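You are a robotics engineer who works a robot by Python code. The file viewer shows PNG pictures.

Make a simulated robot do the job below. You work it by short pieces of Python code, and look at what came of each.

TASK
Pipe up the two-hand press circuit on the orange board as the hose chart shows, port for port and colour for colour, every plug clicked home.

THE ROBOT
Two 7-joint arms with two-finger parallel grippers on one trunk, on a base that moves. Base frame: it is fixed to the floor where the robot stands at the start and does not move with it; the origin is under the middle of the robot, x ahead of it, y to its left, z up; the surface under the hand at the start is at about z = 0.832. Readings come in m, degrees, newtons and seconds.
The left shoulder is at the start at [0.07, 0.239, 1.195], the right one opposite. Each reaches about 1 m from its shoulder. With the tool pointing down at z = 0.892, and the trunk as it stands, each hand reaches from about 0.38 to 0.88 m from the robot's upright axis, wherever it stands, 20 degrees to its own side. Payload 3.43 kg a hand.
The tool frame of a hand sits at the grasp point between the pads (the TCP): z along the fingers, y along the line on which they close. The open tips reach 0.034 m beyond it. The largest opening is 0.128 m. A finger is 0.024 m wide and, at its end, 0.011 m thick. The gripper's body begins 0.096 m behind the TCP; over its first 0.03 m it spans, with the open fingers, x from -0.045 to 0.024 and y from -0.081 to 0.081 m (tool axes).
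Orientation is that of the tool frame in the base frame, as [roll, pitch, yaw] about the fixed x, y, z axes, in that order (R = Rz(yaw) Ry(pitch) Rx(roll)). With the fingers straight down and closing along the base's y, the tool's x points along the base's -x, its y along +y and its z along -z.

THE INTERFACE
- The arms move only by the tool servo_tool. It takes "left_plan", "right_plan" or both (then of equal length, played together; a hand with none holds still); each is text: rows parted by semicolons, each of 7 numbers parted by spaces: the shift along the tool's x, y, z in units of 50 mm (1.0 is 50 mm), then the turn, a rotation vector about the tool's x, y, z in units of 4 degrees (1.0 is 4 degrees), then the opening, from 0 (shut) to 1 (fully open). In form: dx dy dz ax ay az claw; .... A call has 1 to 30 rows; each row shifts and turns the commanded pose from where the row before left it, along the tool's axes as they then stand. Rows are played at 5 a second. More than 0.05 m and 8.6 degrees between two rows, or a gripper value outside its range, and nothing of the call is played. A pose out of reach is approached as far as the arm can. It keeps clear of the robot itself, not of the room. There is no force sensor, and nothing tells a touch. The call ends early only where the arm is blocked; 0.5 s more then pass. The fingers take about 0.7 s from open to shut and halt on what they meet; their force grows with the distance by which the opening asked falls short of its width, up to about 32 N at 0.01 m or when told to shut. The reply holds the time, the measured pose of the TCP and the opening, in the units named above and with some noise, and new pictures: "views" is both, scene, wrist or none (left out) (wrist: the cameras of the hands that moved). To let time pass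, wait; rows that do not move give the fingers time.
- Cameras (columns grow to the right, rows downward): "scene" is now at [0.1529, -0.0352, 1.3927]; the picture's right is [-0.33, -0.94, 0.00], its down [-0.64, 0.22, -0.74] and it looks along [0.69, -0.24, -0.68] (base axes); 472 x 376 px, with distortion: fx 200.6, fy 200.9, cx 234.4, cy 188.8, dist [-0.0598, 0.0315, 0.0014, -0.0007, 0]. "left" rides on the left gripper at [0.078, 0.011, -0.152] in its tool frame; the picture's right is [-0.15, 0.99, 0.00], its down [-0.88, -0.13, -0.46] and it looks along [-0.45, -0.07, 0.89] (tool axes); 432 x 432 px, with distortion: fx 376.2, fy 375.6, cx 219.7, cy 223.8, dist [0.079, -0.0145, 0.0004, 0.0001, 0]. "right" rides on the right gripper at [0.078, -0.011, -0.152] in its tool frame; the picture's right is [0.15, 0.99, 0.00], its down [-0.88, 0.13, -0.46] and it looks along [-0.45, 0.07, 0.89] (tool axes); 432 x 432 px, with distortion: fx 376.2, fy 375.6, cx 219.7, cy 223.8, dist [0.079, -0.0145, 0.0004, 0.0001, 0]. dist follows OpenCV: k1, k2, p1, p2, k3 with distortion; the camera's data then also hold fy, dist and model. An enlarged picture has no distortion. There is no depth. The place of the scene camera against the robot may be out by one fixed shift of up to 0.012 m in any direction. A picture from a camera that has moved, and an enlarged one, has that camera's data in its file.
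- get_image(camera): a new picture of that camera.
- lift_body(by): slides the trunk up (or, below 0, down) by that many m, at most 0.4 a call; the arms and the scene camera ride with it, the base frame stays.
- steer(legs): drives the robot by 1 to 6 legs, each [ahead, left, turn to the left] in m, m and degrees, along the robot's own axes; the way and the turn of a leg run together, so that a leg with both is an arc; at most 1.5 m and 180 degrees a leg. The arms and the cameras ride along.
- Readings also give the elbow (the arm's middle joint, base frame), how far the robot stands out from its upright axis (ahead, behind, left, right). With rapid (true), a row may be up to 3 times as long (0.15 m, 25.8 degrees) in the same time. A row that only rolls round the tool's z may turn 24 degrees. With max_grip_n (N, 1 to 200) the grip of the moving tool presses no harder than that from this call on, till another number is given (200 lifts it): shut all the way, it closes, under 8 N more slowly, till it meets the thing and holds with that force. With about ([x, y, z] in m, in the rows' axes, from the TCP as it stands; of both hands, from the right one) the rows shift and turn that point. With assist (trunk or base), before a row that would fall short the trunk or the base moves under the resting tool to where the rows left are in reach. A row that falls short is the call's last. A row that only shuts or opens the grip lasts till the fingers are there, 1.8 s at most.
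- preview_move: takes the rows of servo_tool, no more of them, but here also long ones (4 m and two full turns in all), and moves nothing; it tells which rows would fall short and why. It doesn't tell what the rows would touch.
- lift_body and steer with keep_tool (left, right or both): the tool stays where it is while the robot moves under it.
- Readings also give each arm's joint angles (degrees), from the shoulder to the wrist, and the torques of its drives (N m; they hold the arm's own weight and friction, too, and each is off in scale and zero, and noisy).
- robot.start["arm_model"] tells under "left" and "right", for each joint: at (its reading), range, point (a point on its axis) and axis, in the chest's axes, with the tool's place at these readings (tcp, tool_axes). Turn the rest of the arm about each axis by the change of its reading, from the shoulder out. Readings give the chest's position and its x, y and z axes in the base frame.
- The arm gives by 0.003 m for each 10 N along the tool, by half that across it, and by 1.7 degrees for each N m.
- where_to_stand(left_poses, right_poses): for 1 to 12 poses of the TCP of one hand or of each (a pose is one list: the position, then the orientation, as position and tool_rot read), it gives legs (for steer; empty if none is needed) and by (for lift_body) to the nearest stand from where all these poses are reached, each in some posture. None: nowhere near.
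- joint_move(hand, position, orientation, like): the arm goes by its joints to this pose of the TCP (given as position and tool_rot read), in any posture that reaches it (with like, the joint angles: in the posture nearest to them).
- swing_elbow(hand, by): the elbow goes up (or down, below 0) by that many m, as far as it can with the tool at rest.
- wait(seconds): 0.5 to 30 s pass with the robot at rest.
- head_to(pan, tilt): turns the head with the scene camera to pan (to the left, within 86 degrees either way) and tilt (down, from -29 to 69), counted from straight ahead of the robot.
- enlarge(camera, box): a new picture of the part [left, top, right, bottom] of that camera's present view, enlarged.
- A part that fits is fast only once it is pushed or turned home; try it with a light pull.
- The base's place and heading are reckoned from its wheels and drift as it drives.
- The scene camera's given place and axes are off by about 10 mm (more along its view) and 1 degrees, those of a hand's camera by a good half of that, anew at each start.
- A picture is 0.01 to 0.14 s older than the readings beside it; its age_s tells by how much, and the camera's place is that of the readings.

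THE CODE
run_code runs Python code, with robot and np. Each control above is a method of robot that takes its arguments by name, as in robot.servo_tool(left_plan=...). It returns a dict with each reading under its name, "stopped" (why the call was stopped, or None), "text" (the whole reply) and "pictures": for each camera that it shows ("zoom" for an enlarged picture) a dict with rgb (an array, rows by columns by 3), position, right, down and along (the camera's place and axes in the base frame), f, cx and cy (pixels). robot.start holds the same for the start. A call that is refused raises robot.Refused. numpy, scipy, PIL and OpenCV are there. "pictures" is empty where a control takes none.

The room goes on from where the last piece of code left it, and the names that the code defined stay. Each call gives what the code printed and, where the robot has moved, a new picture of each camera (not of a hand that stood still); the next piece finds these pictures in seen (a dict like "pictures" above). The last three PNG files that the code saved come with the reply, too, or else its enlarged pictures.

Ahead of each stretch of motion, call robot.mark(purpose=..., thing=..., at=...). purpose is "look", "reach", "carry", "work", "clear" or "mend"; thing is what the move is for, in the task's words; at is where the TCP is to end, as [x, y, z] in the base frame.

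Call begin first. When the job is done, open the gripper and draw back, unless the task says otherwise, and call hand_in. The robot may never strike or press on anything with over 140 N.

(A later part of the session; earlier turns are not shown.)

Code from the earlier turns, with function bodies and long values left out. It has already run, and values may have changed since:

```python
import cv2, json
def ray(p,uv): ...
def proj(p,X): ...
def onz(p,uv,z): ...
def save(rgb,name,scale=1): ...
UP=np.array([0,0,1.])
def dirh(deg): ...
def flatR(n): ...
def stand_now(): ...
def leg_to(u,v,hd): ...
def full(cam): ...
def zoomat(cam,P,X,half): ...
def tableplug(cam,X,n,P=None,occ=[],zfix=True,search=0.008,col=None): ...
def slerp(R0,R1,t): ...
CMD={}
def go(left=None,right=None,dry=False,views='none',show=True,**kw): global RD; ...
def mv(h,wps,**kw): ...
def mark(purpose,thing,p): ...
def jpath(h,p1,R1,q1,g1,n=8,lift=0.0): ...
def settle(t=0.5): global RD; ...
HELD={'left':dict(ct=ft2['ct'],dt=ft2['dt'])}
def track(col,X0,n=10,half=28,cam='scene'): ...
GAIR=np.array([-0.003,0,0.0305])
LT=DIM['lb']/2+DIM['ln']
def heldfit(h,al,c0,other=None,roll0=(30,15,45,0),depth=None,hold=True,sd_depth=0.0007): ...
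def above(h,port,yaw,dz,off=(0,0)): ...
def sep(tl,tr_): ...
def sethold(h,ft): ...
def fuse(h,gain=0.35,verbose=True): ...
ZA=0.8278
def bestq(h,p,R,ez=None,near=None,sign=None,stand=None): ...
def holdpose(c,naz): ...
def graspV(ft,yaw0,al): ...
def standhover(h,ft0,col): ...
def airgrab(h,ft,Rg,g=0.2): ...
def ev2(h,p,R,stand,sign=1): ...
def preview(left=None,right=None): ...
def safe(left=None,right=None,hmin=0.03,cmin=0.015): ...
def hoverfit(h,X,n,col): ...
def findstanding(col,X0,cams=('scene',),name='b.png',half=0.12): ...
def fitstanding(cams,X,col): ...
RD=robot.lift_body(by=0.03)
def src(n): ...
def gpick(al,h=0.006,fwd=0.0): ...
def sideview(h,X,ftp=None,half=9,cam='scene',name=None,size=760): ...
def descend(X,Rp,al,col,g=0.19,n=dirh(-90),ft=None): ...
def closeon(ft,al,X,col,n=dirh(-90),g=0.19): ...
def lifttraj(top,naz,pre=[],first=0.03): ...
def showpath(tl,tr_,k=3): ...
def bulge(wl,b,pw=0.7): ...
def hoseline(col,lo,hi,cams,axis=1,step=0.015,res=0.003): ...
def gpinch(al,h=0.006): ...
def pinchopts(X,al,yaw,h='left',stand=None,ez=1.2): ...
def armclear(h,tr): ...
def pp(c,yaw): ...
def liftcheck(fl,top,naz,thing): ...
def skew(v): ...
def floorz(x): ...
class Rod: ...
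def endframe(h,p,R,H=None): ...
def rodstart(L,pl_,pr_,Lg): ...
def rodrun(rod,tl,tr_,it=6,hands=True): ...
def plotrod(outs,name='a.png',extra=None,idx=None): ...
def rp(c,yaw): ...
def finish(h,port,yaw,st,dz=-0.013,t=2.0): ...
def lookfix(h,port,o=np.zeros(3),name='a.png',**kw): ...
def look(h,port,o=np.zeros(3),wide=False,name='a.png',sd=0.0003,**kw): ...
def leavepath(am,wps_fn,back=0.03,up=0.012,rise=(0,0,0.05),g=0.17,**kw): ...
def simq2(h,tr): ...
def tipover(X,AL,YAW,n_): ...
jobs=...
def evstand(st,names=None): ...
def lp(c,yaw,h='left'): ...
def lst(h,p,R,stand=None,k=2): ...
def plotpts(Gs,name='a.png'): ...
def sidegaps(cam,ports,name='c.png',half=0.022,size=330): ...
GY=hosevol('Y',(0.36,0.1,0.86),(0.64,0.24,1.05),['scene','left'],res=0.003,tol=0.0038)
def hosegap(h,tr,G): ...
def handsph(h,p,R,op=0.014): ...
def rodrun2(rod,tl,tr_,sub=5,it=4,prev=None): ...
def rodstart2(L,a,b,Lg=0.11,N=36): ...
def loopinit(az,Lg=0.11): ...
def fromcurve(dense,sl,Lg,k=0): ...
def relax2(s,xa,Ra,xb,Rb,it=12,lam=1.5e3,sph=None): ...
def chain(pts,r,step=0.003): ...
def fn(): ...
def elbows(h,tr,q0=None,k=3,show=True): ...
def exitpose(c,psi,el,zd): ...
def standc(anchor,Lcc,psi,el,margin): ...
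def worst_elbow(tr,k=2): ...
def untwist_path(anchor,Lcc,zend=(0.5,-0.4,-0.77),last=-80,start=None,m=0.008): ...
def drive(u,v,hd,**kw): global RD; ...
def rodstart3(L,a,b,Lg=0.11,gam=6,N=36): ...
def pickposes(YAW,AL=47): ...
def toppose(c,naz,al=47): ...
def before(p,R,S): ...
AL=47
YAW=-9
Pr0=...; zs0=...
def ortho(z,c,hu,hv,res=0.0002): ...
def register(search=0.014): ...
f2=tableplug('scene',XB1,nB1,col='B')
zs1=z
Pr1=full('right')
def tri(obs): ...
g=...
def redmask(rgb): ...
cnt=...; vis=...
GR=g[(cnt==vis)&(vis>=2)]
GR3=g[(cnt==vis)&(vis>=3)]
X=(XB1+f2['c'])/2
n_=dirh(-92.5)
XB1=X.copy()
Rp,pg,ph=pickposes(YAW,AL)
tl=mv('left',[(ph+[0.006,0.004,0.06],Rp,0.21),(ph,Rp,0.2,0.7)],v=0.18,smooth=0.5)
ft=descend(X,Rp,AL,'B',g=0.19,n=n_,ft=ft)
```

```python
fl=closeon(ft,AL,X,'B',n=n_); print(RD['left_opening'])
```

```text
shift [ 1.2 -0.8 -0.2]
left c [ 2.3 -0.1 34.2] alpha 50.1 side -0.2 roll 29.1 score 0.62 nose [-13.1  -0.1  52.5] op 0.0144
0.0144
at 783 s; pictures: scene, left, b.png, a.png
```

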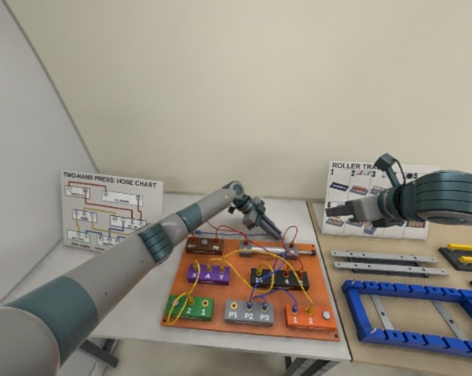

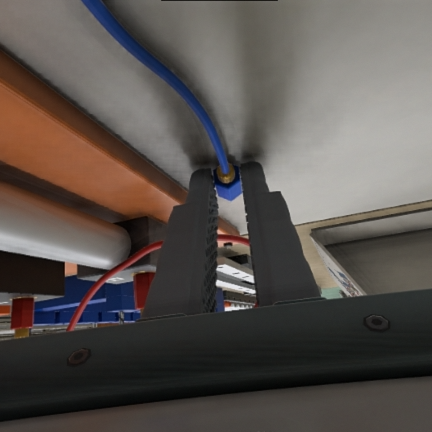

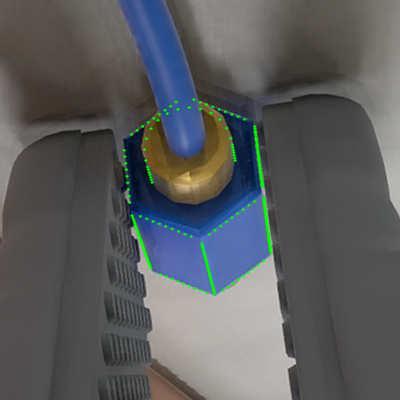

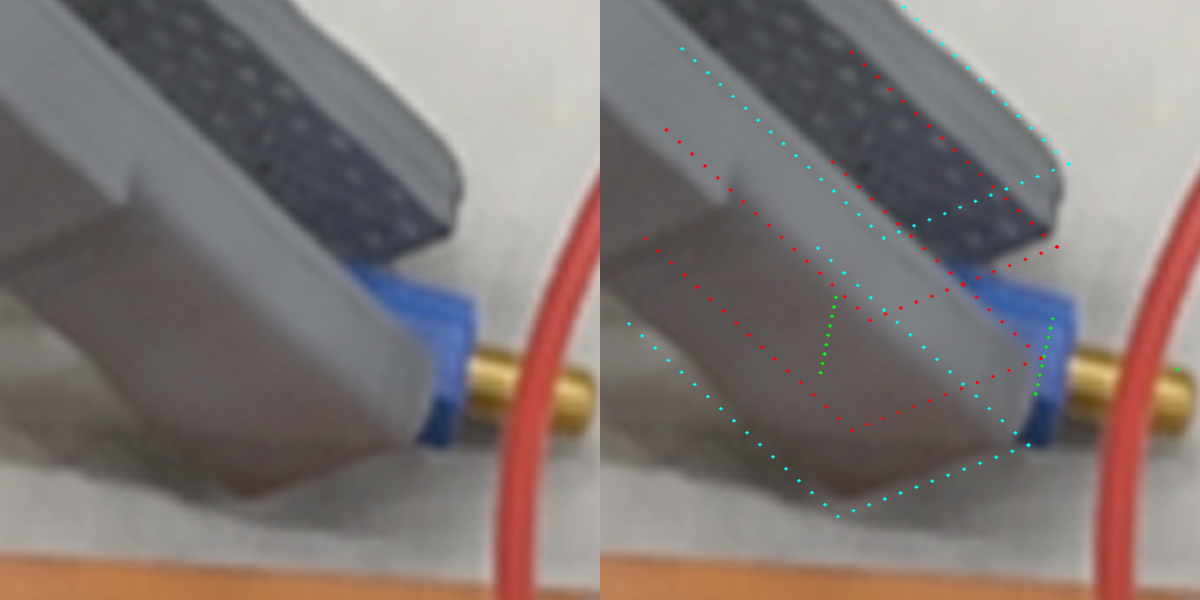

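```python
P=full('scene'); f3=tableplug('scene',np.array([0.80,0.203,ZA]),dirh(90),P=P,col='B'); print(f3['c'],f3['score'],np.linalg.norm(f3['c']-X))
top=[0.895,-0.11,1.130]; okk=False
if 0.0138<RD['left_opening']<0.0147: okk=liftcheck(fl,top,-78,'blue hose (left button 1 to supply P1)'); print(okk)
if okk:
    p0,R0=CMD['left']; c0=p0+R0@HELD['left']['ct']
    tl=lifttraj(top,-78,first=0,pre=[holdpose(c0+[0.03,0.008,0.035],-97)+(0,0.4),holdpose([0.858,-0.118,0.965],-90)+(0,0.55)])
    elbows('left',tl,k=5)
    if safe(left=tl,cmin=0.012):
        go(left=tl); settle(1.0); print(RD['left_opening'])
        X=findstanding('B',np.array([0.88,-0.03,0.845]),half=0.11)
```

```text
[0.7996 0.2013 0.8278] 0.6800944057271895 0.3320337434904679
left c [ 2.2 -0.2 34.3] alpha 49.5 side -0.2 roll 30.7 score 0.60 nose [-13.3  -0.3  52.5] op 0.0144
True
  ok True elbow v max 0.293 [[0.56, 0.25, 1.07], [0.58, 0.27, 1.1], [0.6, 0.29, 1.14], [0.6, 0.29, 1.17], [0.61, 0.29, 1.18], [0.61, 0.29, 1.18]] end q [71, 15, -49, 69, -96, 72, 148]
  hand-hand min 0.192 at 9; chart/wall [0.094 0.332] [17  0]
  sim left ok True clear 0.076 end q [71, 15, -49, 69, -96, 72, 148] elbow [0.61 0.29 1.18] max dq 5
  preview 26 rows: every row is in reach
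  left at [ 0.8887 -0.0842  1.1528] err mm [-1.2  1.6 -0.9] deg [-0.04  0.24 -0.19] op 0.0144 q [71, 17, -48, 72, -96, 72, 150] elb [0.61 0.3  1.18]
0.0144
  blobs [[0.858, -0.017, 0.845]]
at 791 s; pictures: scene, left, b.png
```

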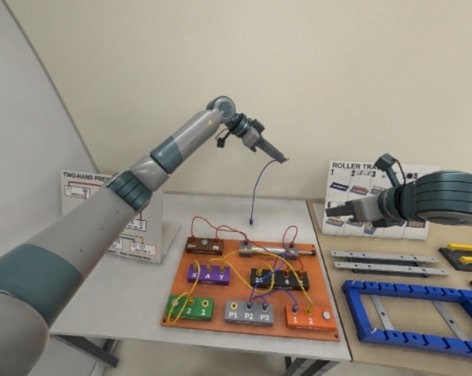

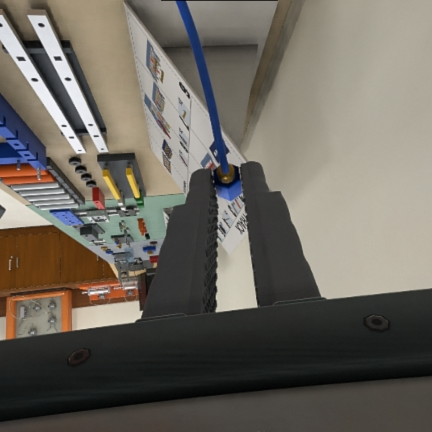

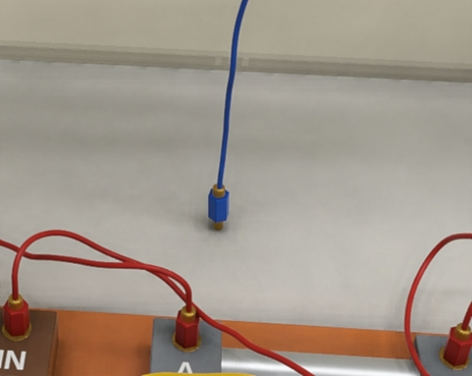

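```python
mid,amp,z=track('B',X,n=3); fs=fitstanding(['scene'],mid,'B'); save(fs['ims'][0],'a.png')
for y0 in (-10,20,45):
    Rg=graspV(fs,y0,50); pg=fs['c']-Rg@GAIR; print(ev2('right',pg,Rg,stand_now()))
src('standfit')
```

```text
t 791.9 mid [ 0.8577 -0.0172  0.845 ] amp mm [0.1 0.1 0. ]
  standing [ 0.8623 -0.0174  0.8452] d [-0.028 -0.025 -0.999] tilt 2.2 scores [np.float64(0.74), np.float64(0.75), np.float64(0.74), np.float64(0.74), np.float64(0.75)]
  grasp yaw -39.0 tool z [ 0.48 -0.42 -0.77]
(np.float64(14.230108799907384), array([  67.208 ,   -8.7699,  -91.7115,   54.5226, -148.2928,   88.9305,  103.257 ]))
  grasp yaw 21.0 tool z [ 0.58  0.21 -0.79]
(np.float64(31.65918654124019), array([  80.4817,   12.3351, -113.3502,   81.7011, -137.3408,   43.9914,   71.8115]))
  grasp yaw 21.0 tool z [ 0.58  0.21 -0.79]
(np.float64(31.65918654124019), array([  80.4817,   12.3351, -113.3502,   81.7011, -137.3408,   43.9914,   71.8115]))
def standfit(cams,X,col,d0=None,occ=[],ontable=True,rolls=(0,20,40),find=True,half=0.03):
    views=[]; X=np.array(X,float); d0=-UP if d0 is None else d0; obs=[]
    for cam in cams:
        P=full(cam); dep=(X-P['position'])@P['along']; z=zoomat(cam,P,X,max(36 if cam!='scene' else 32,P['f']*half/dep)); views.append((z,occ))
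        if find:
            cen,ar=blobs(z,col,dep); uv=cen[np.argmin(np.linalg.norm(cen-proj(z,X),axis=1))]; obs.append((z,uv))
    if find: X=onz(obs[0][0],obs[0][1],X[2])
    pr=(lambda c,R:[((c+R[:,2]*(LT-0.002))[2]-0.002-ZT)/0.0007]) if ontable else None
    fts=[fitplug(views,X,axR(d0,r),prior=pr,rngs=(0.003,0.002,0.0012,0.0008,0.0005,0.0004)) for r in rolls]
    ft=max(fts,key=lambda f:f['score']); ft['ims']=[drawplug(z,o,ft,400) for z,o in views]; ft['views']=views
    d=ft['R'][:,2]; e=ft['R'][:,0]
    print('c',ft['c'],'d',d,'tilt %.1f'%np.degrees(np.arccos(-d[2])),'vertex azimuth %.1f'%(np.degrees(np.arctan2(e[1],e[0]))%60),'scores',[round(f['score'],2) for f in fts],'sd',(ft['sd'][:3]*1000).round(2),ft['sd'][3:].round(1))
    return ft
at 792 s; pictures: scene, a.png
```

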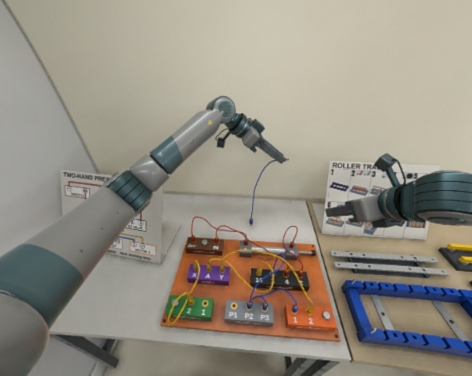

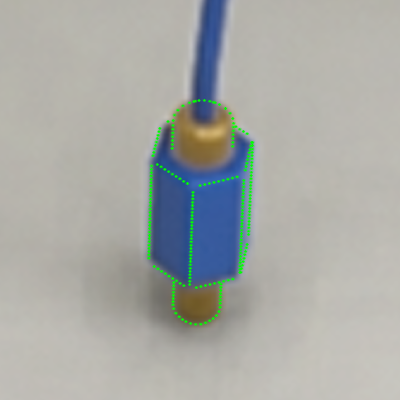

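```python
Rg=graspV(fs,20,50); pg=fs['c']-Rg@GAIR; ph=pg-Rg[:,2]*0.022
p0,R0=CMD['right']
tr_=mv('right',[(np.array([0.755,-0.11,1.02]),slerp(R0,Rg,0.6),0.22),(ph-Rg[:,2]*0.055+UP*0.015,Rg,0.22),(ph,Rg,0.2,0.7)],v=0.18)
GRp=np.r_[GR3,[[0.744,0.031,0.916],[0.773,0.09,0.908],[0.79,-0.176,0.91],[0.728,0.0016,0.895]]]; hosegap('right',tr_+[(pg,Rg,0.2)],GRp); elbows('right',tr_,k=4)
if safe(right=tr_+[(pg,Rg,0.2)]):
    mark('reach','other plug of the last blue hose',pg); go(right=tr_); settle(); fuse('right',0.5)
    ft=standhover('right',fs,'B'); save(ft['im'],'a.png')
```

```text
grasp yaw 21.0 tool z [ 0.58  0.21 -0.79]
  hose gap [0.17 0.16 0.14 0.13 0.11 0.1  0.1  0.1  0.08 0.07 0.07 0.06 0.05 0.04 0.04 0.03]
  ok True elbow v max -0.358 [[0.39, -0.6, 1.34], [0.48, -0.52, 1.31], [0.55, -0.42, 1.26], [0.56, -0.36, 1.21]] end q [79, 15, -109, 86, -139, 49, 70]
  hand-hand min 0.054 at 9; chart/wall [0.094 0.165] [ 0 15]
  sim right ok True clear 0.127 end q [78, 13, -109, 82, -138, 46, 68] elbow [ 0.56 -0.34  1.19] max dq 5
  preview 16 rows: every row is in reach
  right at [ 0.8331 -0.0289  0.8877] err mm [-1.  -1.3 -0.7] deg [-0.14  0.3  -0.13] op 0.0259 q [79, 15, -108, 88, -139, 50, 71] elb [ 0.57 -0.37  1.2 ]
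  fuse right cam [-1.  -1.3 -0.7] read [ 0.5 -0.7 -2.1] deg [-0.16  0.3  -0.13]
  plug [ 0.8616 -0.016   0.8451] d [-0.0267 -0.0479 -0.9985] in tool c [-2.2 -2.  52.1] alpha 49.8 side 1.3 roll 56.3 score 0.67
at 797 s; pictures: scene, right, a.png
```

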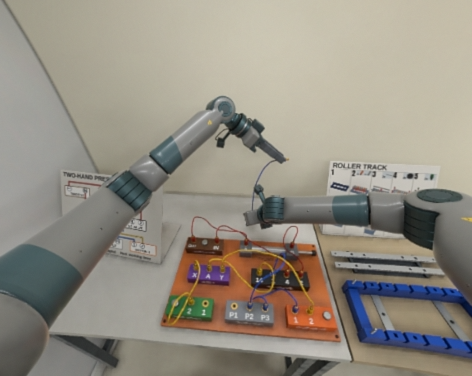

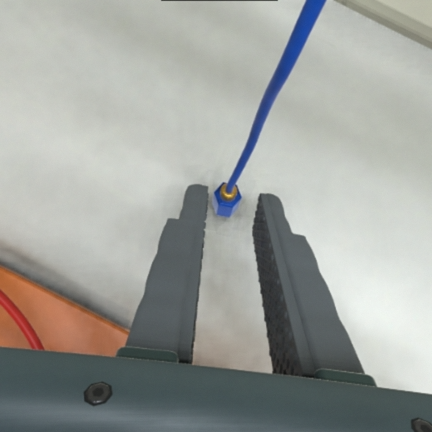

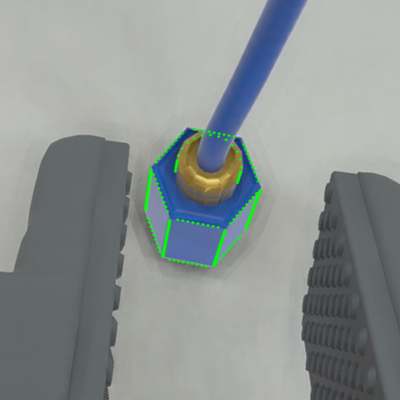

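```python
Rg=graspV(ft,20,50); pg=ft['c']-Rg@GAIR
if preview(None,mv('right',[(pg,Rg,0.2)])):
    fr=airgrab('right',ft,Rg); save(fr['ims'][0],'a.png')
    fl=heldfit('left',HELD['left']['al'],HELD['left']['ct'],depth='keep',roll0=(30,15,45),sd_depth=0.0003); sethold('left',fl); save(fl['ims'][0],'b.png')
    print(HELD)
```

```text
grasp yaw 17.3 tool z [ 0.59  0.15 -0.79]
  preview 4 rows: every row is in reach
right c [-2.2 -0.  29. ] alpha 50.1 side 0.6 roll 59.4 score 0.66 nose [-17.6   0.2  47.4] op 0.0125
right c [-2.2 -0.  29. ] alpha 50.1 side 0.6 roll 59.4 score 0.67 nose [-17.6   0.2  47.4] op 0.0125
left c [ 2.3 -0.1 34.3] alpha 50.0 side -0.4 roll 30.8 score 0.61 nose [-13.1  -0.3  52.6] op 0.0144
{'left': {'ct': array([ 0.0023, -0.0001,  0.0343]), 'dt': array([-0.6426, -0.0063,  0.7662]), 'al': np.float64(50.01127018113812), 'roll': np.float64(29.22934171110167)}, 'right': {'ct': array([-0.0022, -0.    ,  0.029 ]), 'dt': array([-0.6412,  0.0105,  0.7673]), 'al': np.float64(50.119522257878224), 'roll': np.float64(0.5860313685568017)}}
at 800 s; pictures: scene, right, a.png, b.png
```

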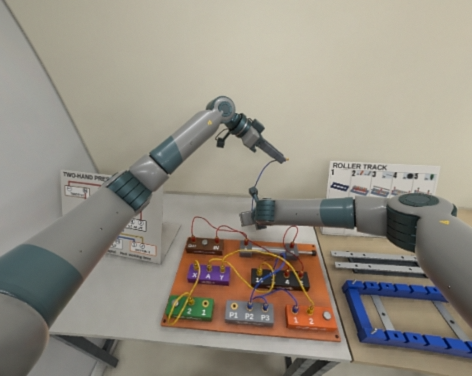

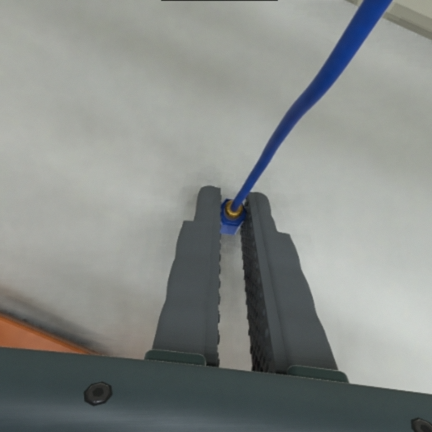

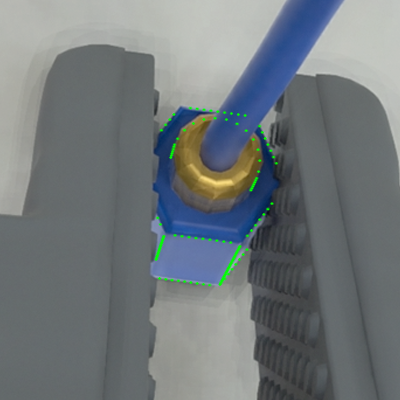

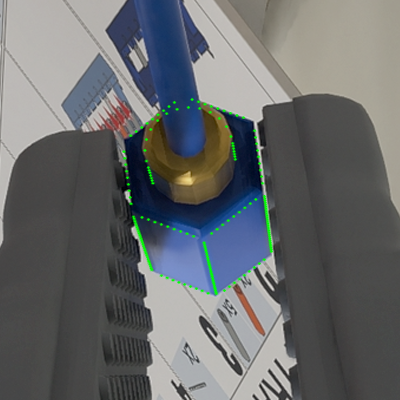

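```python
YL,YR=-24,18
pl1,Rl1,_=lp([0.715,0.145,1.14],YL)
ql=bestq('left',pl1,Rl1,ez=1.26); print(ql.round())
wl=jpath('left',pl1,Rl1,ql,0.0,n=10)
p0,R0=CMD['left']; c0=p0+R0@HELD['left']['ct']; c1=np.array([0.715,0.145,1.14])
ts=np.linspace(0,1,11)[1:]
key=np.array([c0,[0.875,-0.07,1.155],[0.835,0.0,1.17],[0.775,0.08,1.16],c1])
cs=np.array([np.interp(ts,[0,0.25,0.5,0.75,1],key[:,i]) for i in range(3)]).T
wl=[(c-R@HELD['left']['ct'],R,0.0,0.36) for c,(p,R,g) in zip(cs,wl)]
tl=mv('left',wl,w=42); T_=len(tl)*0.2-0.6; print(T_)
p0,R0=CMD['right']
tr_=mv('right',[(p0+[0.005,-0.022,0.045],R0,0,T_*0.25),rp([0.87,-0.105,0.94],16)+(T_*0.25,),rp([0.86,-0.11,1.02],YR)+(T_*0.25,),rp([0.80,-0.06,1.10],YR)+(T_*0.25,)])
sep(tl,tr_); showpath(tl,tr_,2); safe(tl,tr_); elbows('left',tl,k=4); hosegap('right',tr_,GRp)
jobs['L1r']=('right',[above('right','L1',y,0) for y in (20,)]); jobs['P1l']=('left',[above('left','P1',y,0) for y in (-10,)]); jobs['wl']=('left',[lp([0.46,0.27,1.05],-25)[:2]])
for st in [(-0.08,0.02,-2),(-0.08,0.08,-2),(-0.08,0.08,-8),(-0.05,0.08,-5),(-0.08,0.14,-5),(-0.11,0.08,-2),(-0.08,0.08,3)]: print(st,{k:round(v) for k,v in evstand(st+(1.298,),['L1r','P1l','wl']).items()})
save(fr['ims'][0],'a.png')
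```

```text
[  79.   54.  -66.  135. -118.   85.   59.]
3.8000000000000003
  sep [0.3  0.29 0.29 0.28 0.27 0.26 0.26 0.25 0.25 0.25 0.25 0.25 0.24 0.24 0.24 0.24 0.24 0.23 0.23 0.23 0.23 0.23]
0 l c [ 0.89 -0.11  1.13] hose dir [-0.2  1.   0. ] z [ 0.2 -0.7 -0.6] | r c [ 0.86 -0.02  0.85] hose dir [0.  0.1 1. ] z [ 0.6  0.2 -0.8]
2 l c [ 0.89 -0.1   1.14] hose dir [-0.1  1.   0.1] z [ 0.2 -0.7 -0.7] | r c [ 0.86 -0.02  0.86] hose dir [0.  0.1 1. ] z [ 0.6  0.2 -0.8]
4 l c [ 0.88 -0.08  1.15] hose dir [0.  1.  0.2] z [ 0.2 -0.7 -0.7] | r c [ 0.86 -0.03  0.88] hose dir [0.  0.1 1. ] z [ 0.6  0.2 -0.8]
6 l c [ 0.87 -0.06  1.16] hose dir [0.1 0.9 0.3] z [ 0.3 -0.6 -0.7] | r c [ 0.87 -0.05  0.9 ] hose dir [0. 0. 1.] z [ 0.6  0.2 -0.8]
8 l c [ 0.85 -0.03  1.16] hose dir [0.2 0.9 0.4] z [ 0.3 -0.6 -0.8] | r c [ 0.87 -0.08  0.92] hose dir [0. 0. 1.] z [ 0.6  0.2 -0.8]
10 l c [0.83 0.   1.17] hose dir [0.2 0.8 0.6] z [ 0.4 -0.5 -0.8] | r c [ 0.87 -0.1   0.94] hose dir [0. 0. 1.] z [ 0.6  0.2 -0.8]
12 l c [0.81 0.03 1.17] hose dir [0.2 0.6 0.7] z [ 0.4 -0.4 -0.8] | r c [ 0.87 -0.11  0.97] hose dir [0. 0. 1.] z [ 0.6  0.2 -0.8]
14 l c [0.78 0.07 1.16] hose dir [0.2 0.5 0.9] z [ 0.5 -0.4 -0.8] | r c [ 0.86 -0.11  1.01] hose dir [-0.  0.  1.] z [ 0.6  0.2 -0.8]
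16 l c [0.76 0.1  1.15] hose dir [0.1 0.3 0.9] z [ 0.5 -0.3 -0.8] | r c [ 0.84 -0.1   1.04] hose dir [-0. -0.  1.] z [ 0.6  0.2 -0.8]
18 l c [0.73 0.12 1.15] hose dir [0.1 0.1 1. ] z [ 0.6 -0.3 -0.8] | r c [ 0.82 -0.08  1.07] hose dir [-0. -0.  1.] z [ 0.6  0.2 -0.8]
20 l c [0.72 0.14 1.14] hose dir [0. 0. 1.] z [ 0.6 -0.3 -0.8] | r c [ 0.8  -0.06  1.1 ] hose dir [-0. -0.  1.] z [ 0.6  0.2 -0.8]
  hand-hand min 0.021 at 7; chart/wall [0.095 0.159] [0 9]
  sim left ok True clear 0.125 end q [81, 54, -68, 135, -118, 84, 60] elbow [0.5  0.54 1.26] max dq 5
  sim right ok True clear 0.129 end q [99, 26, -101, 110, -122, 63, 72] elbow [ 0.54 -0.43  1.35] max dq 2
  preview 22 rows: every row is in reach
  NOT MOVED
  ok True elbow v max 0.540 [[0.61, 0.29, 1.18], [0.61, 0.32, 1.2], [0.6, 0.37, 1.22], [0.57, 0.44, 1.24], [0.54, 0.5, 1.25], [0.5, 0.54, 1.26]] end q [81, 54, -68, 135, -118, 84, 60]
  hose gap [0.02 0.03 0.04 0.05 0.06 0.07 0.08 0.09 0.09 0.09 0.09 0.09 0.1  0.11 0.12 0.13 0.15 0.16 0.18 0.19 0.2  0.2 ]
(-0.08, 0.02, -2) {'L1r': 21, 'P1l': 17, 'wl': 2}
(-0.08, 0.08, -2) {'L1r': 17, 'P1l': 22, 'wl': 0}
(-0.08, 0.08, -8) {'L1r': 19, 'P1l': 21, 'wl': -99}
(-0.05, 0.08, -5) {'L1r': 17, 'P1l': 21, 'wl': -99}
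(-0.08, 0.14, -5) {'L1r': 15, 'P1l': 25, 'wl': -99}
(-0.11, 0.08, -2) {'L1r': 19, 'P1l': 22, 'wl': 5}
(-0.08, 0.08, 3) {'L1r': 16, 'P1l': 23, 'wl': 4}
at 800 s; pictures: scene, a.png
```

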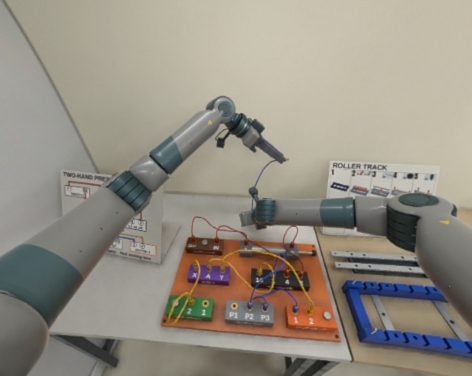

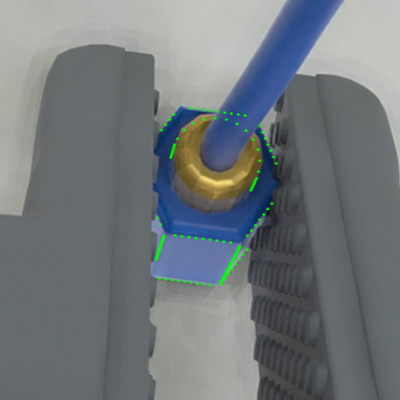

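```python
c1=np.array([0.73,0.13,1.13]); pl1,Rl1,_=lp(c1,YL)
ql=bestq('left',pl1,Rl1,ez=1.24); print(ql.round())
wl=jpath('left',pl1,Rl1,ql,0.0,n=10)
key=np.array([c0,[0.895,-0.07,1.165],[0.85,0.01,1.16],[0.785,0.07,1.14],c1])
cs=np.array([np.interp(ts,[0,0.25,0.5,0.75,1],key[:,i]) for i in range(3)]).T
wl=[(c-R@HELD['left']['ct'],R,0.0,0.36) for c,(p,R,g) in zip(cs,wl)]
tl=mv('left',wl,w=42); T_=len(tl)*0.2-0.6
p0,R0=CMD['right']
tr_=mv('right',[(p0+[0.005,-0.022,0.045],R0,0,T_*0.25),rp([0.88,-0.095,0.95],16)+(T_*0.25,),rp([0.865,-0.095,1.03],YR)+(T_*0.25,),rp([0.81,-0.065,1.10],YR)+(T_*0.25,)])
sep(tl,tr_); showpath(tl,tr_,2); oks=safe(tl,tr_); elbows('left',tl,k=4)
jobs['wl']=('left',[lp([0.48,0.27,1.04],-25)[:2],lp([0.455,0.11,1.03],-15)[:2]])
for st in [(-0.13,0.06,-2),(-0.13,0.06,2),(-0.15,0.06,-2),(-0.13,0.02,-2),(-0.11,0.06,0)]: print(st,{k:round(v) for k,v in evstand(st+(1.298,),['L1r','P1l','wl']).items()})
save(fr['ims'][0],'a.png')
```

```text
[  77.   51.  -66.  133. -121.   85.   58.]
  sep [0.3  0.3  0.29 0.29 0.28 0.27 0.26 0.25 0.24 0.24 0.23 0.23 0.22 0.21 0.21 0.21 0.21 0.21 0.21 0.21 0.21 0.21]
0 l c [ 0.89 -0.11  1.13] hose dir [-0.2  1.   0. ] z [ 0.2 -0.7 -0.6] | r c [ 0.86 -0.02  0.85] hose dir [0.  0.1 1. ] z [ 0.6  0.2 -0.8]
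2 l c [ 0.89 -0.1   1.14] hose dir [-0.1  1.   0.1] z [ 0.2 -0.7 -0.7] | r c [ 0.86 -0.02  0.86] hose dir [0.  0.1 1. ] z [ 0.6  0.2 -0.8]
4 l c [ 0.89 -0.08  1.15] hose dir [0.  1.  0.2] z [ 0.2 -0.7 -0.7] | r c [ 0.87 -0.03  0.88] hose dir [0.  0.1 1. ] z [ 0.6  0.2 -0.8]
6 l c [ 0.89 -0.06  1.16] hose dir [0.1 0.9 0.3] z [ 0.3 -0.6 -0.7] | r c [ 0.87 -0.05  0.9 ] hose dir [0. 0. 1.] z [ 0.6  0.2 -0.8]
8 l c [ 0.87 -0.02  1.16] hose dir [0.2 0.9 0.5] z [ 0.3 -0.5 -0.8] | r c [ 0.87 -0.07  0.93] hose dir [0. 0. 1.] z [ 0.6  0.2 -0.8]
10 l c [0.85 0.01 1.16] hose dir [0.2 0.8 0.6] z [ 0.4 -0.5 -0.8] | r c [ 0.88 -0.09  0.95] hose dir [0. 0. 1.] z [ 0.6  0.2 -0.8]
12 l c [0.82 0.04 1.15] hose dir [0.2 0.6 0.7] z [ 0.4 -0.4 -0.8] | r c [ 0.87 -0.09  0.98] hose dir [0. 0. 1.] z [ 0.6  0.2 -0.8]
14 l c [0.8  0.06 1.14] hose dir [0.2 0.5 0.9] z [ 0.5 -0.4 -0.8] | r c [ 0.87 -0.09  1.02] hose dir [-0.  0.  1.] z [ 0.6  0.2 -0.8]
16 l c [0.77 0.09 1.14] hose dir [0.2 0.3 0.9] z [ 0.5 -0.3 -0.8] | r c [ 0.85 -0.09  1.05] hose dir [-0. -0.  1.] z [ 0.6  0.2 -0.8]
18 l c [0.75 0.11 1.13] hose dir [0.1 0.1 1. ] z [ 0.6 -0.3 -0.8] | r c [ 0.83 -0.07  1.08] hose dir [-0. -0.  1.] z [ 0.6  0.2 -0.8]
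20 l c [0.73 0.13 1.13] hose dir [0. 0. 1.] z [ 0.6 -0.3 -0.8] | r c [ 0.81 -0.07  1.1 ] hose dir [-0. -0.  1.] z [ 0.6  0.2 -0.8]
  hand-hand min 0.028 at 7; chart/wall [0.094 0.15 ] [ 0 10]
  sim left ok True clear 0.125 end q [80, 51, -70, 133, -120, 83, 60] elbow [0.51 0.53 1.26] max dq 5
  sim right ok True clear 0.129 end q [99, 26, -101, 108, -121, 62, 70] elbow [ 0.54 -0.43  1.35] max dq 2
  preview 22 rows: every row is in reach
  NOT MOVED
  ok True elbow v max 0.526 [[0.61, 0.29, 1.18], [0.61, 0.31, 1.21], [0.6, 0.37, 1.22], [0.57, 0.43, 1.23], [0.54, 0.49, 1.24], [0.52, 0.52, 1.25]] end q [80, 51, -70, 133, -120, 83, 60]
(-0.13, 0.06, -2) {'L1r': 22, 'P1l': 22, 'wl': 13}
(-0.13, 0.06, 2) {'L1r': 20, 'P1l': 23, 'wl': 16}
(-0.15, 0.06, -2) {'L1r': 23, 'P1l': 23, 'wl': 16}
(-0.13, 0.02, -2) {'L1r': 24, 'P1l': 20, 'wl': 14}
(-0.11, 0.06, 0) {'L1r': 20, 'P1l': 22, 'wl': 11}
at 800 s; pictures: scene, a.png
```

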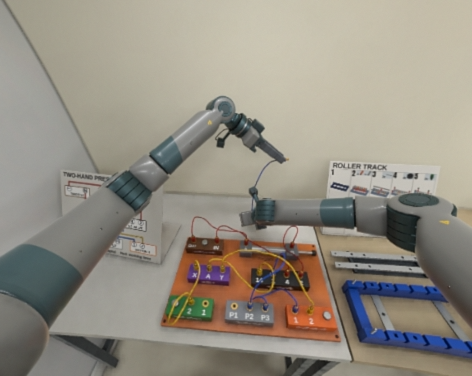

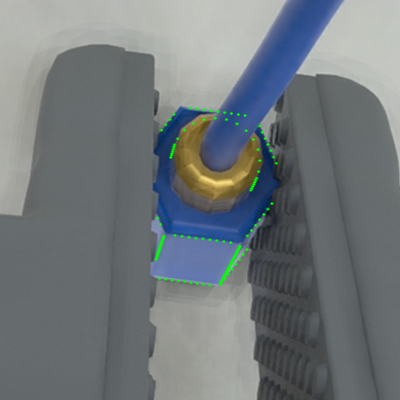

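```python
wl=jpath('left',pl1,Rl1,ql,0.0,n=10)
key=np.array([c0,[0.899,-0.07,1.168],[0.858,0.015,1.168],[0.788,0.072,1.142],c1])
cs=np.array([np.interp(ts,[0,0.25,0.5,0.75,1],key[:,i]) for i in range(3)]).T
wl=[(c-R@HELD['left']['ct'],R,0.0,0.36) for c,(p,R,g) in zip(cs,wl)]
tl=mv('left',wl,w=42); sep(tl,tr_)
if safe(tl,tr_):
    mark('carry','blue hose to left button port 1 and supply P1',tr_[-1][0]); go(left=tl,right=tr_); settle()
    z=zoomat('scene',full('scene'),np.array([0.77,0.03,1.15]),60); save(z['rgb'],'a.png',1.8)
```

```text
sep [0.3  0.3  0.29 0.29 0.28 0.28 0.27 0.26 0.25 0.24 0.24 0.23 0.22 0.22 0.21 0.21 0.21 0.21 0.21 0.21 0.21 0.21]
  hand-hand min 0.036 at 7; chart/wall [0.094 0.15 ] [ 0 10]
  sim left ok True clear 0.125 end q [80, 51, -69, 133, -120, 83, 60] elbow [0.51 0.53 1.25] max dq 5
  sim right ok True clear 0.129 end q [99, 26, -101, 108, -121, 62, 70] elbow [ 0.54 -0.43  1.35] max dq 2
  preview 22 rows: every row is in reach
  left at [0.7063 0.1408 1.1529] err mm [-2.   1.  -1.9] deg [-0.39  0.14  0.19] op 0.0144 q [79, 52, -68, 135, -120, 84, 61] elb [0.51 0.52 1.25]
  right at [ 0.7934 -0.0708  1.1227] err mm [-0.6 -0.4 -1.1] deg [-0.18 -0.01  0.21] op 0.0125 q [100, 26, -101, 110, -122, 63, 71] elb [ 0.54 -0.44  1.36]
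at 806 s; pictures: scene, right, left, a.png
```

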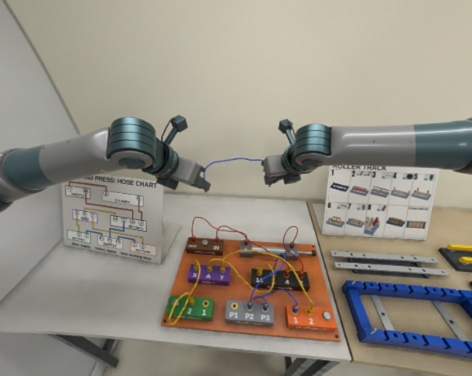

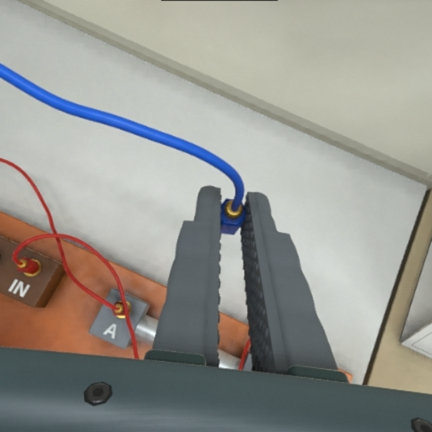

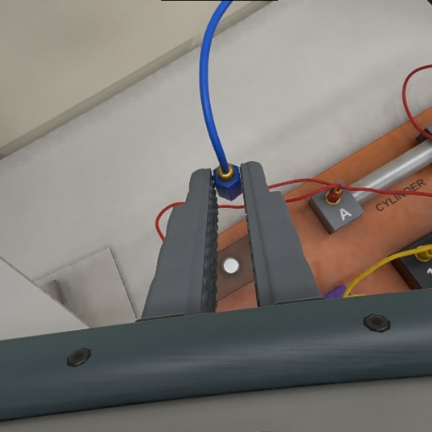

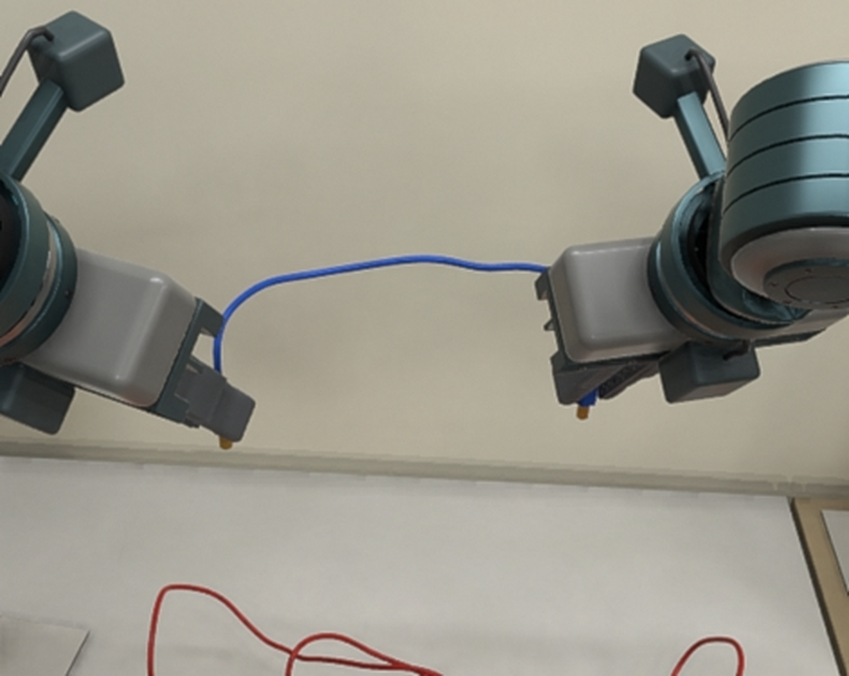

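```python
fuse('right',0.5); fuse('left',0.5)
p,R=CMD['right']; Xr=p+R@HELD['right']['ct']; P=full('scene'); z=zoomat('scene',P,Xr,16); 
u=proj(z,Xr); k=400/(z['f']*0.03/((Xr-z['position'])@z['along']))
im=cv2.warpAffine(z['rgb'],np.array([[k,0,400-u[0]*k],[0,k,400-u[1]*k]]),(800,800),flags=cv2.INTER_CUBIC); im=(255*(im/255.)**0.6).astype(np.uint8); im2=im.copy(); op=RD['right_opening']; d=R@HELD['right']['dt']
for sgn in (-1,1):
    pts=[[x,sgn*(op/2+0.001),zz] for x in (-0.012,0.012) for zz in np.arange(0.034,0.0,-0.002)]+[[x,sgn*(op/2+0.001),0.034] for x in np.arange(-0.012,0.012,0.002)]
    for q in proj(z,p+np.array(pts)@R.T)*k+[400-u[0]*k,400-u[1]*k]: cv2.circle(im2,(int(q[0]),int(q[1])),2,(255,0,0),-1)
for s,r in ((0.01085,0.008),(LT,0.003)):
    for q in proj(z,Xr+d*s+r*np.array([dirh(a) for a in range(0,360,15)]))*k+[400-u[0]*k,400-u[1]*k]: cv2.circle(im2,(int(q[0]),int(q[1])),2,(0,255,0),-1)
save(np.hstack([im,im2]),'a.png')
sidegaps('scene',['OUT','IN','CA','CB','X','A','Y','V4'],name='b.png')
sidegaps('right',['OUT','IN','CA'],name='c.png')
```

```text
fuse right cam [-0.6 -0.4 -1.1] read [-0.7  0.  -1.7] deg [-0.18 -0.01  0.2 ]
  fuse left cam [-1.6  1.2 -2. ] read [-1.1  2.2 -1.5] deg [-0.4   0.14  0.18]
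at 806 s; pictures: a.png, b.png, c.png
```

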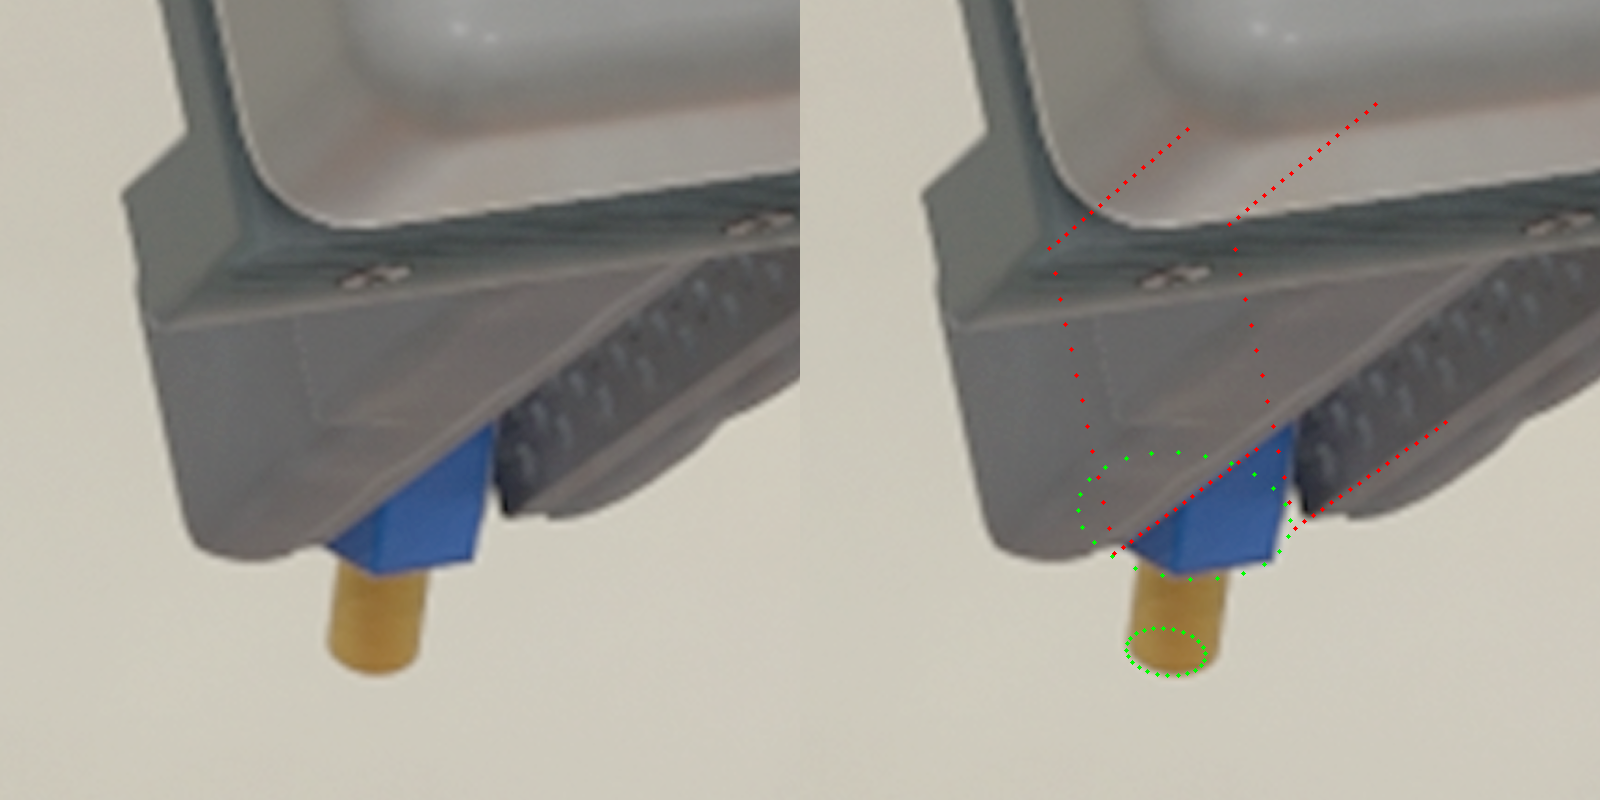

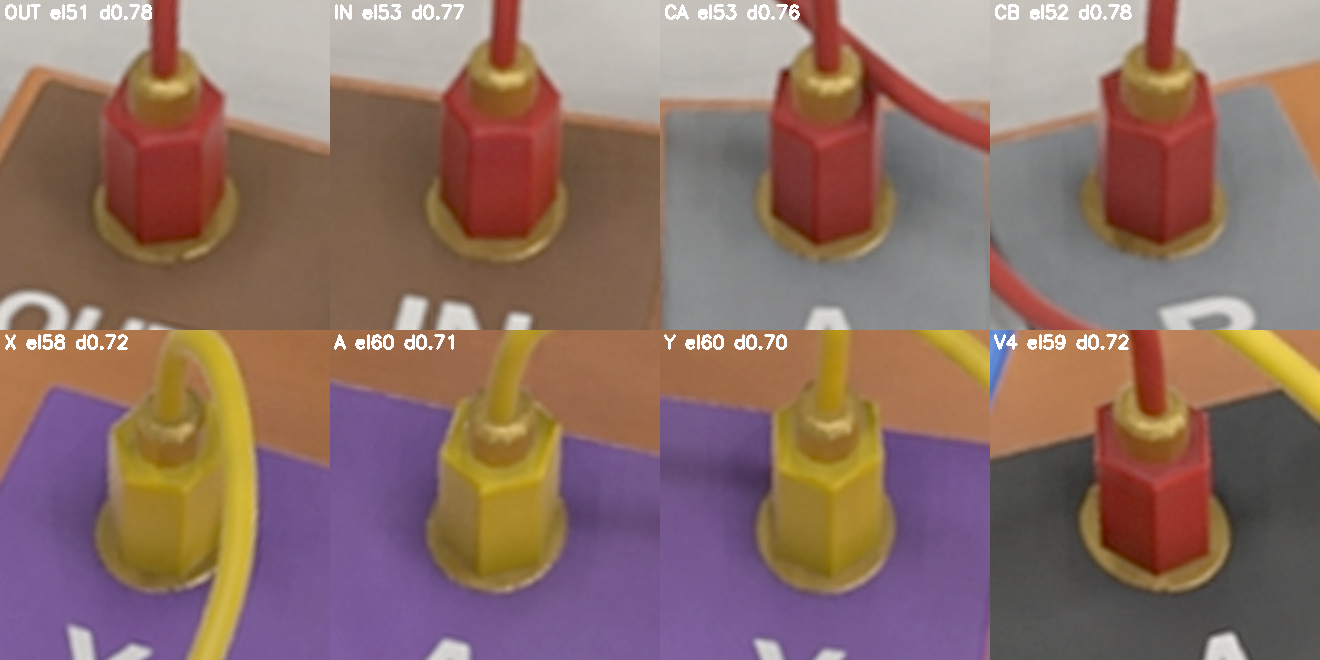

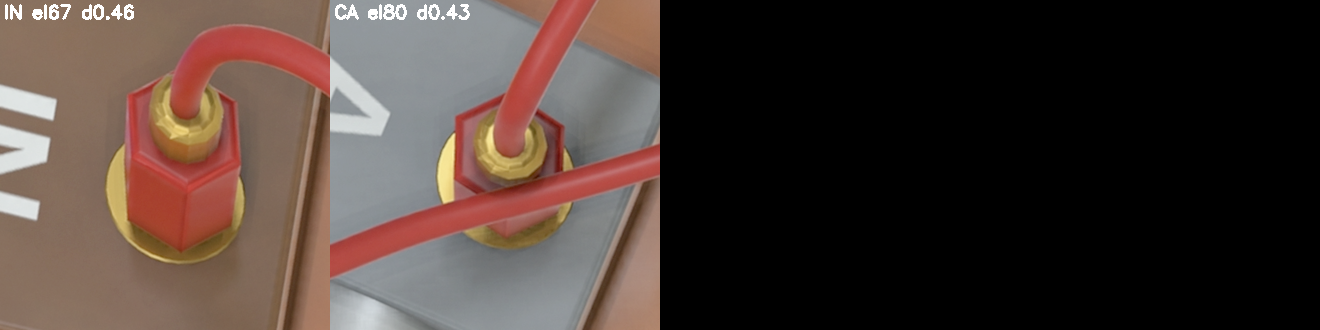

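```python
S7=(-0.14,0.05,-1.0); print(leg_to(*S7))
mark('carry','blue hose to left button port 1 and supply P1',np.array([0.54,0.03,1.12]))
drive(*S7)
for h in ('left','right'): p,R=CMD[h]; print(h,p+R@HELD[h]['ct'],RD[h+'_opening'])
z=zoomat('scene',full('scene'),np.array([0.55,0.1,0.98]),60); save(z['rgb'],'a.png',1.8)
```

```text
[np.float64(-0.2545), np.float64(0.0346), np.float64(3.88)]
  steer stopped: None
  registered on 17 labels: shift mm [-0.8 -0.2] turn -0.07 residual [0.4 0.4 0.7]
  registered on 17 labels: shift mm [ 0. -0.] turn 0.02 residual [0.4 0.4 0.6]
  stand [-0.135  0.049 -1.233  1.294] stands out [0.717, 0.299, 0.64, 0.468]
left [0.4697 0.2207 1.1302] 0.0144
right [0.5614 0.0302 1.1003] 0.0125
at 808 s; pictures: scene, right, left, a.png
```

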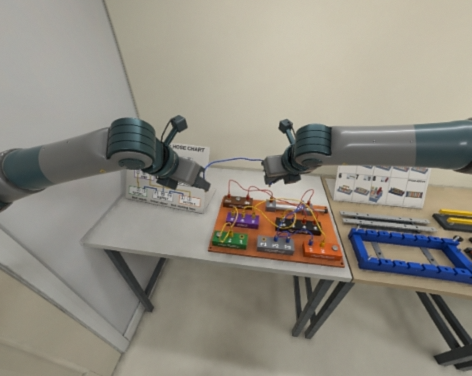

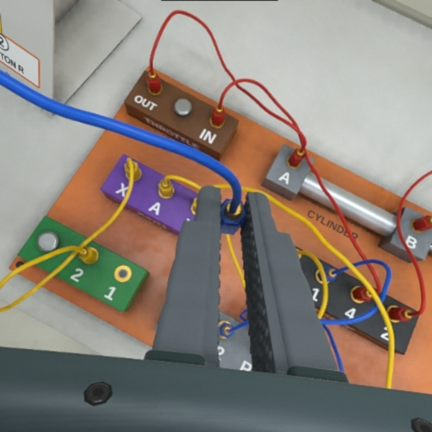

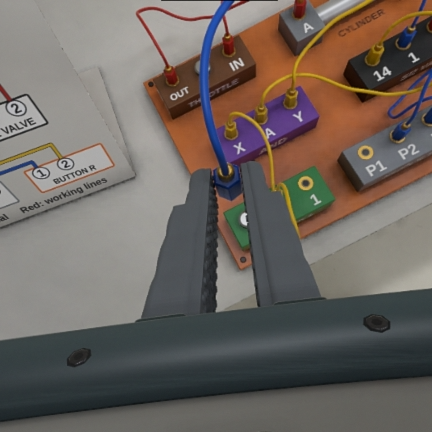

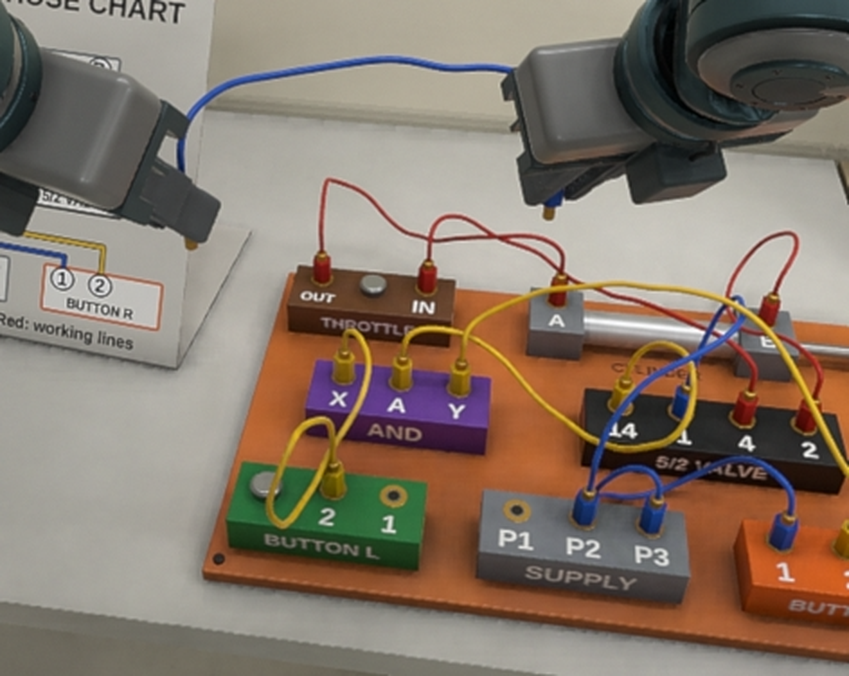

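```python
YR=25; pr,Rr=above('right','L1',YR,0.011)
tr_=mv('right',[rp([0.525,0.085,1.01],YR-2)+(1.0,),(pr+[0,-0.002,0.035],Rr,0,0.8),(pr,Rr,0,0.6)],smooth=0.5)
tl=mv('left',[lp([0.465,0.265,1.08],-25)+(1.0,),lp([0.465,0.272,1.01],-27)+(1.3,)],smooth=0.5)
sep(tl,tr_); hosegap('right',tr_,GY); hosegap('left',tl,GY)
if safe(tl,tr_):
    mark('carry','blue plug to left button port 1',pr); go(left=tl,right=tr_); settle(); fuse('right',0.5); fuse('left',0.5)
    ft,rel,o=look('right','L1')
    z=zoomat('scene',full('scene'),np.array([0.5,0.16,0.98]),45); save(z['rgb'],'b.png',1.6)
```

```text
sep [0.21 0.21 0.21 0.21 0.2  0.2  0.2  0.2  0.2  0.19 0.19 0.19 0.2  0.2  0.2 ]
  hose gap [0.12 0.11 0.09 0.07 0.06 0.04 0.03 0.03 0.03 0.02 0.02 0.02 0.02 0.02 0.02]
  hose gap [0.15 0.15 0.14 0.14 0.14 0.13 0.13 0.12 0.11 0.11 0.1  0.1  0.1  0.09]
  hand-hand min 0.115 at 14; chart/wall [0.246 0.237] [13 14]
  sim left ok True clear 0.035 end q [64, 63, -73, 131, -130, 63, 46] elbow [0.15 0.65 1.21] max dq 2
  sim right ok True clear 0.183 end q [80, 15, -108, 104, -147, 61, 84] elbow [ 0.34 -0.28  1.22] max dq 2
  preview 15 rows: every row is in reach
  left at [0.4483 0.2827 1.0328] err mm [ 4.5 -0.2 -2. ] deg [-0.22 -0.06  0.09] op 0.0144 q [64, 63, -73, 132, -130, 63, 47] elb [0.15 0.65 1.2 ]
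  right at [0.4959 0.1043 0.9226] err mm [ 0.2  0.3 -1.9] deg [-0.11 -0.08  0.24] op 0.0125 q [81, 15, -108, 106, -147, 62, 85] elb [ 0.34 -0.28  1.22]
  fuse right cam [ 0.3  0.3 -1.8] read [ 1.8 -0.3 -0.4] deg [-0.11 -0.09  0.23]
  fuse left cam [ 4.5 -0.2 -1.9] read [ 2.5  1.  -1.7] deg [-0.22 -0.07  0.09]
   free/fixed score 0.62 0.48, free alpha 47.9
   right c [-2.5 -0.2 29. ] alpha 47.9 side -0.3 roll 0.4 score 0.62 op 0.0125
   rings [('L1', 0.33, 0.96), ('P1', 0.78, 0.99)] res [ 1.   0.2 -0.5 -0.1] sd [0.21 0.19 0.68]
   board [-0.7  0.  -1.7] NOSE rel port mm [-0.21  0.26 10.81] axis tilt [-2.3 -0.2]
at 813 s; pictures: scene, right, left, a.png, b.png
```

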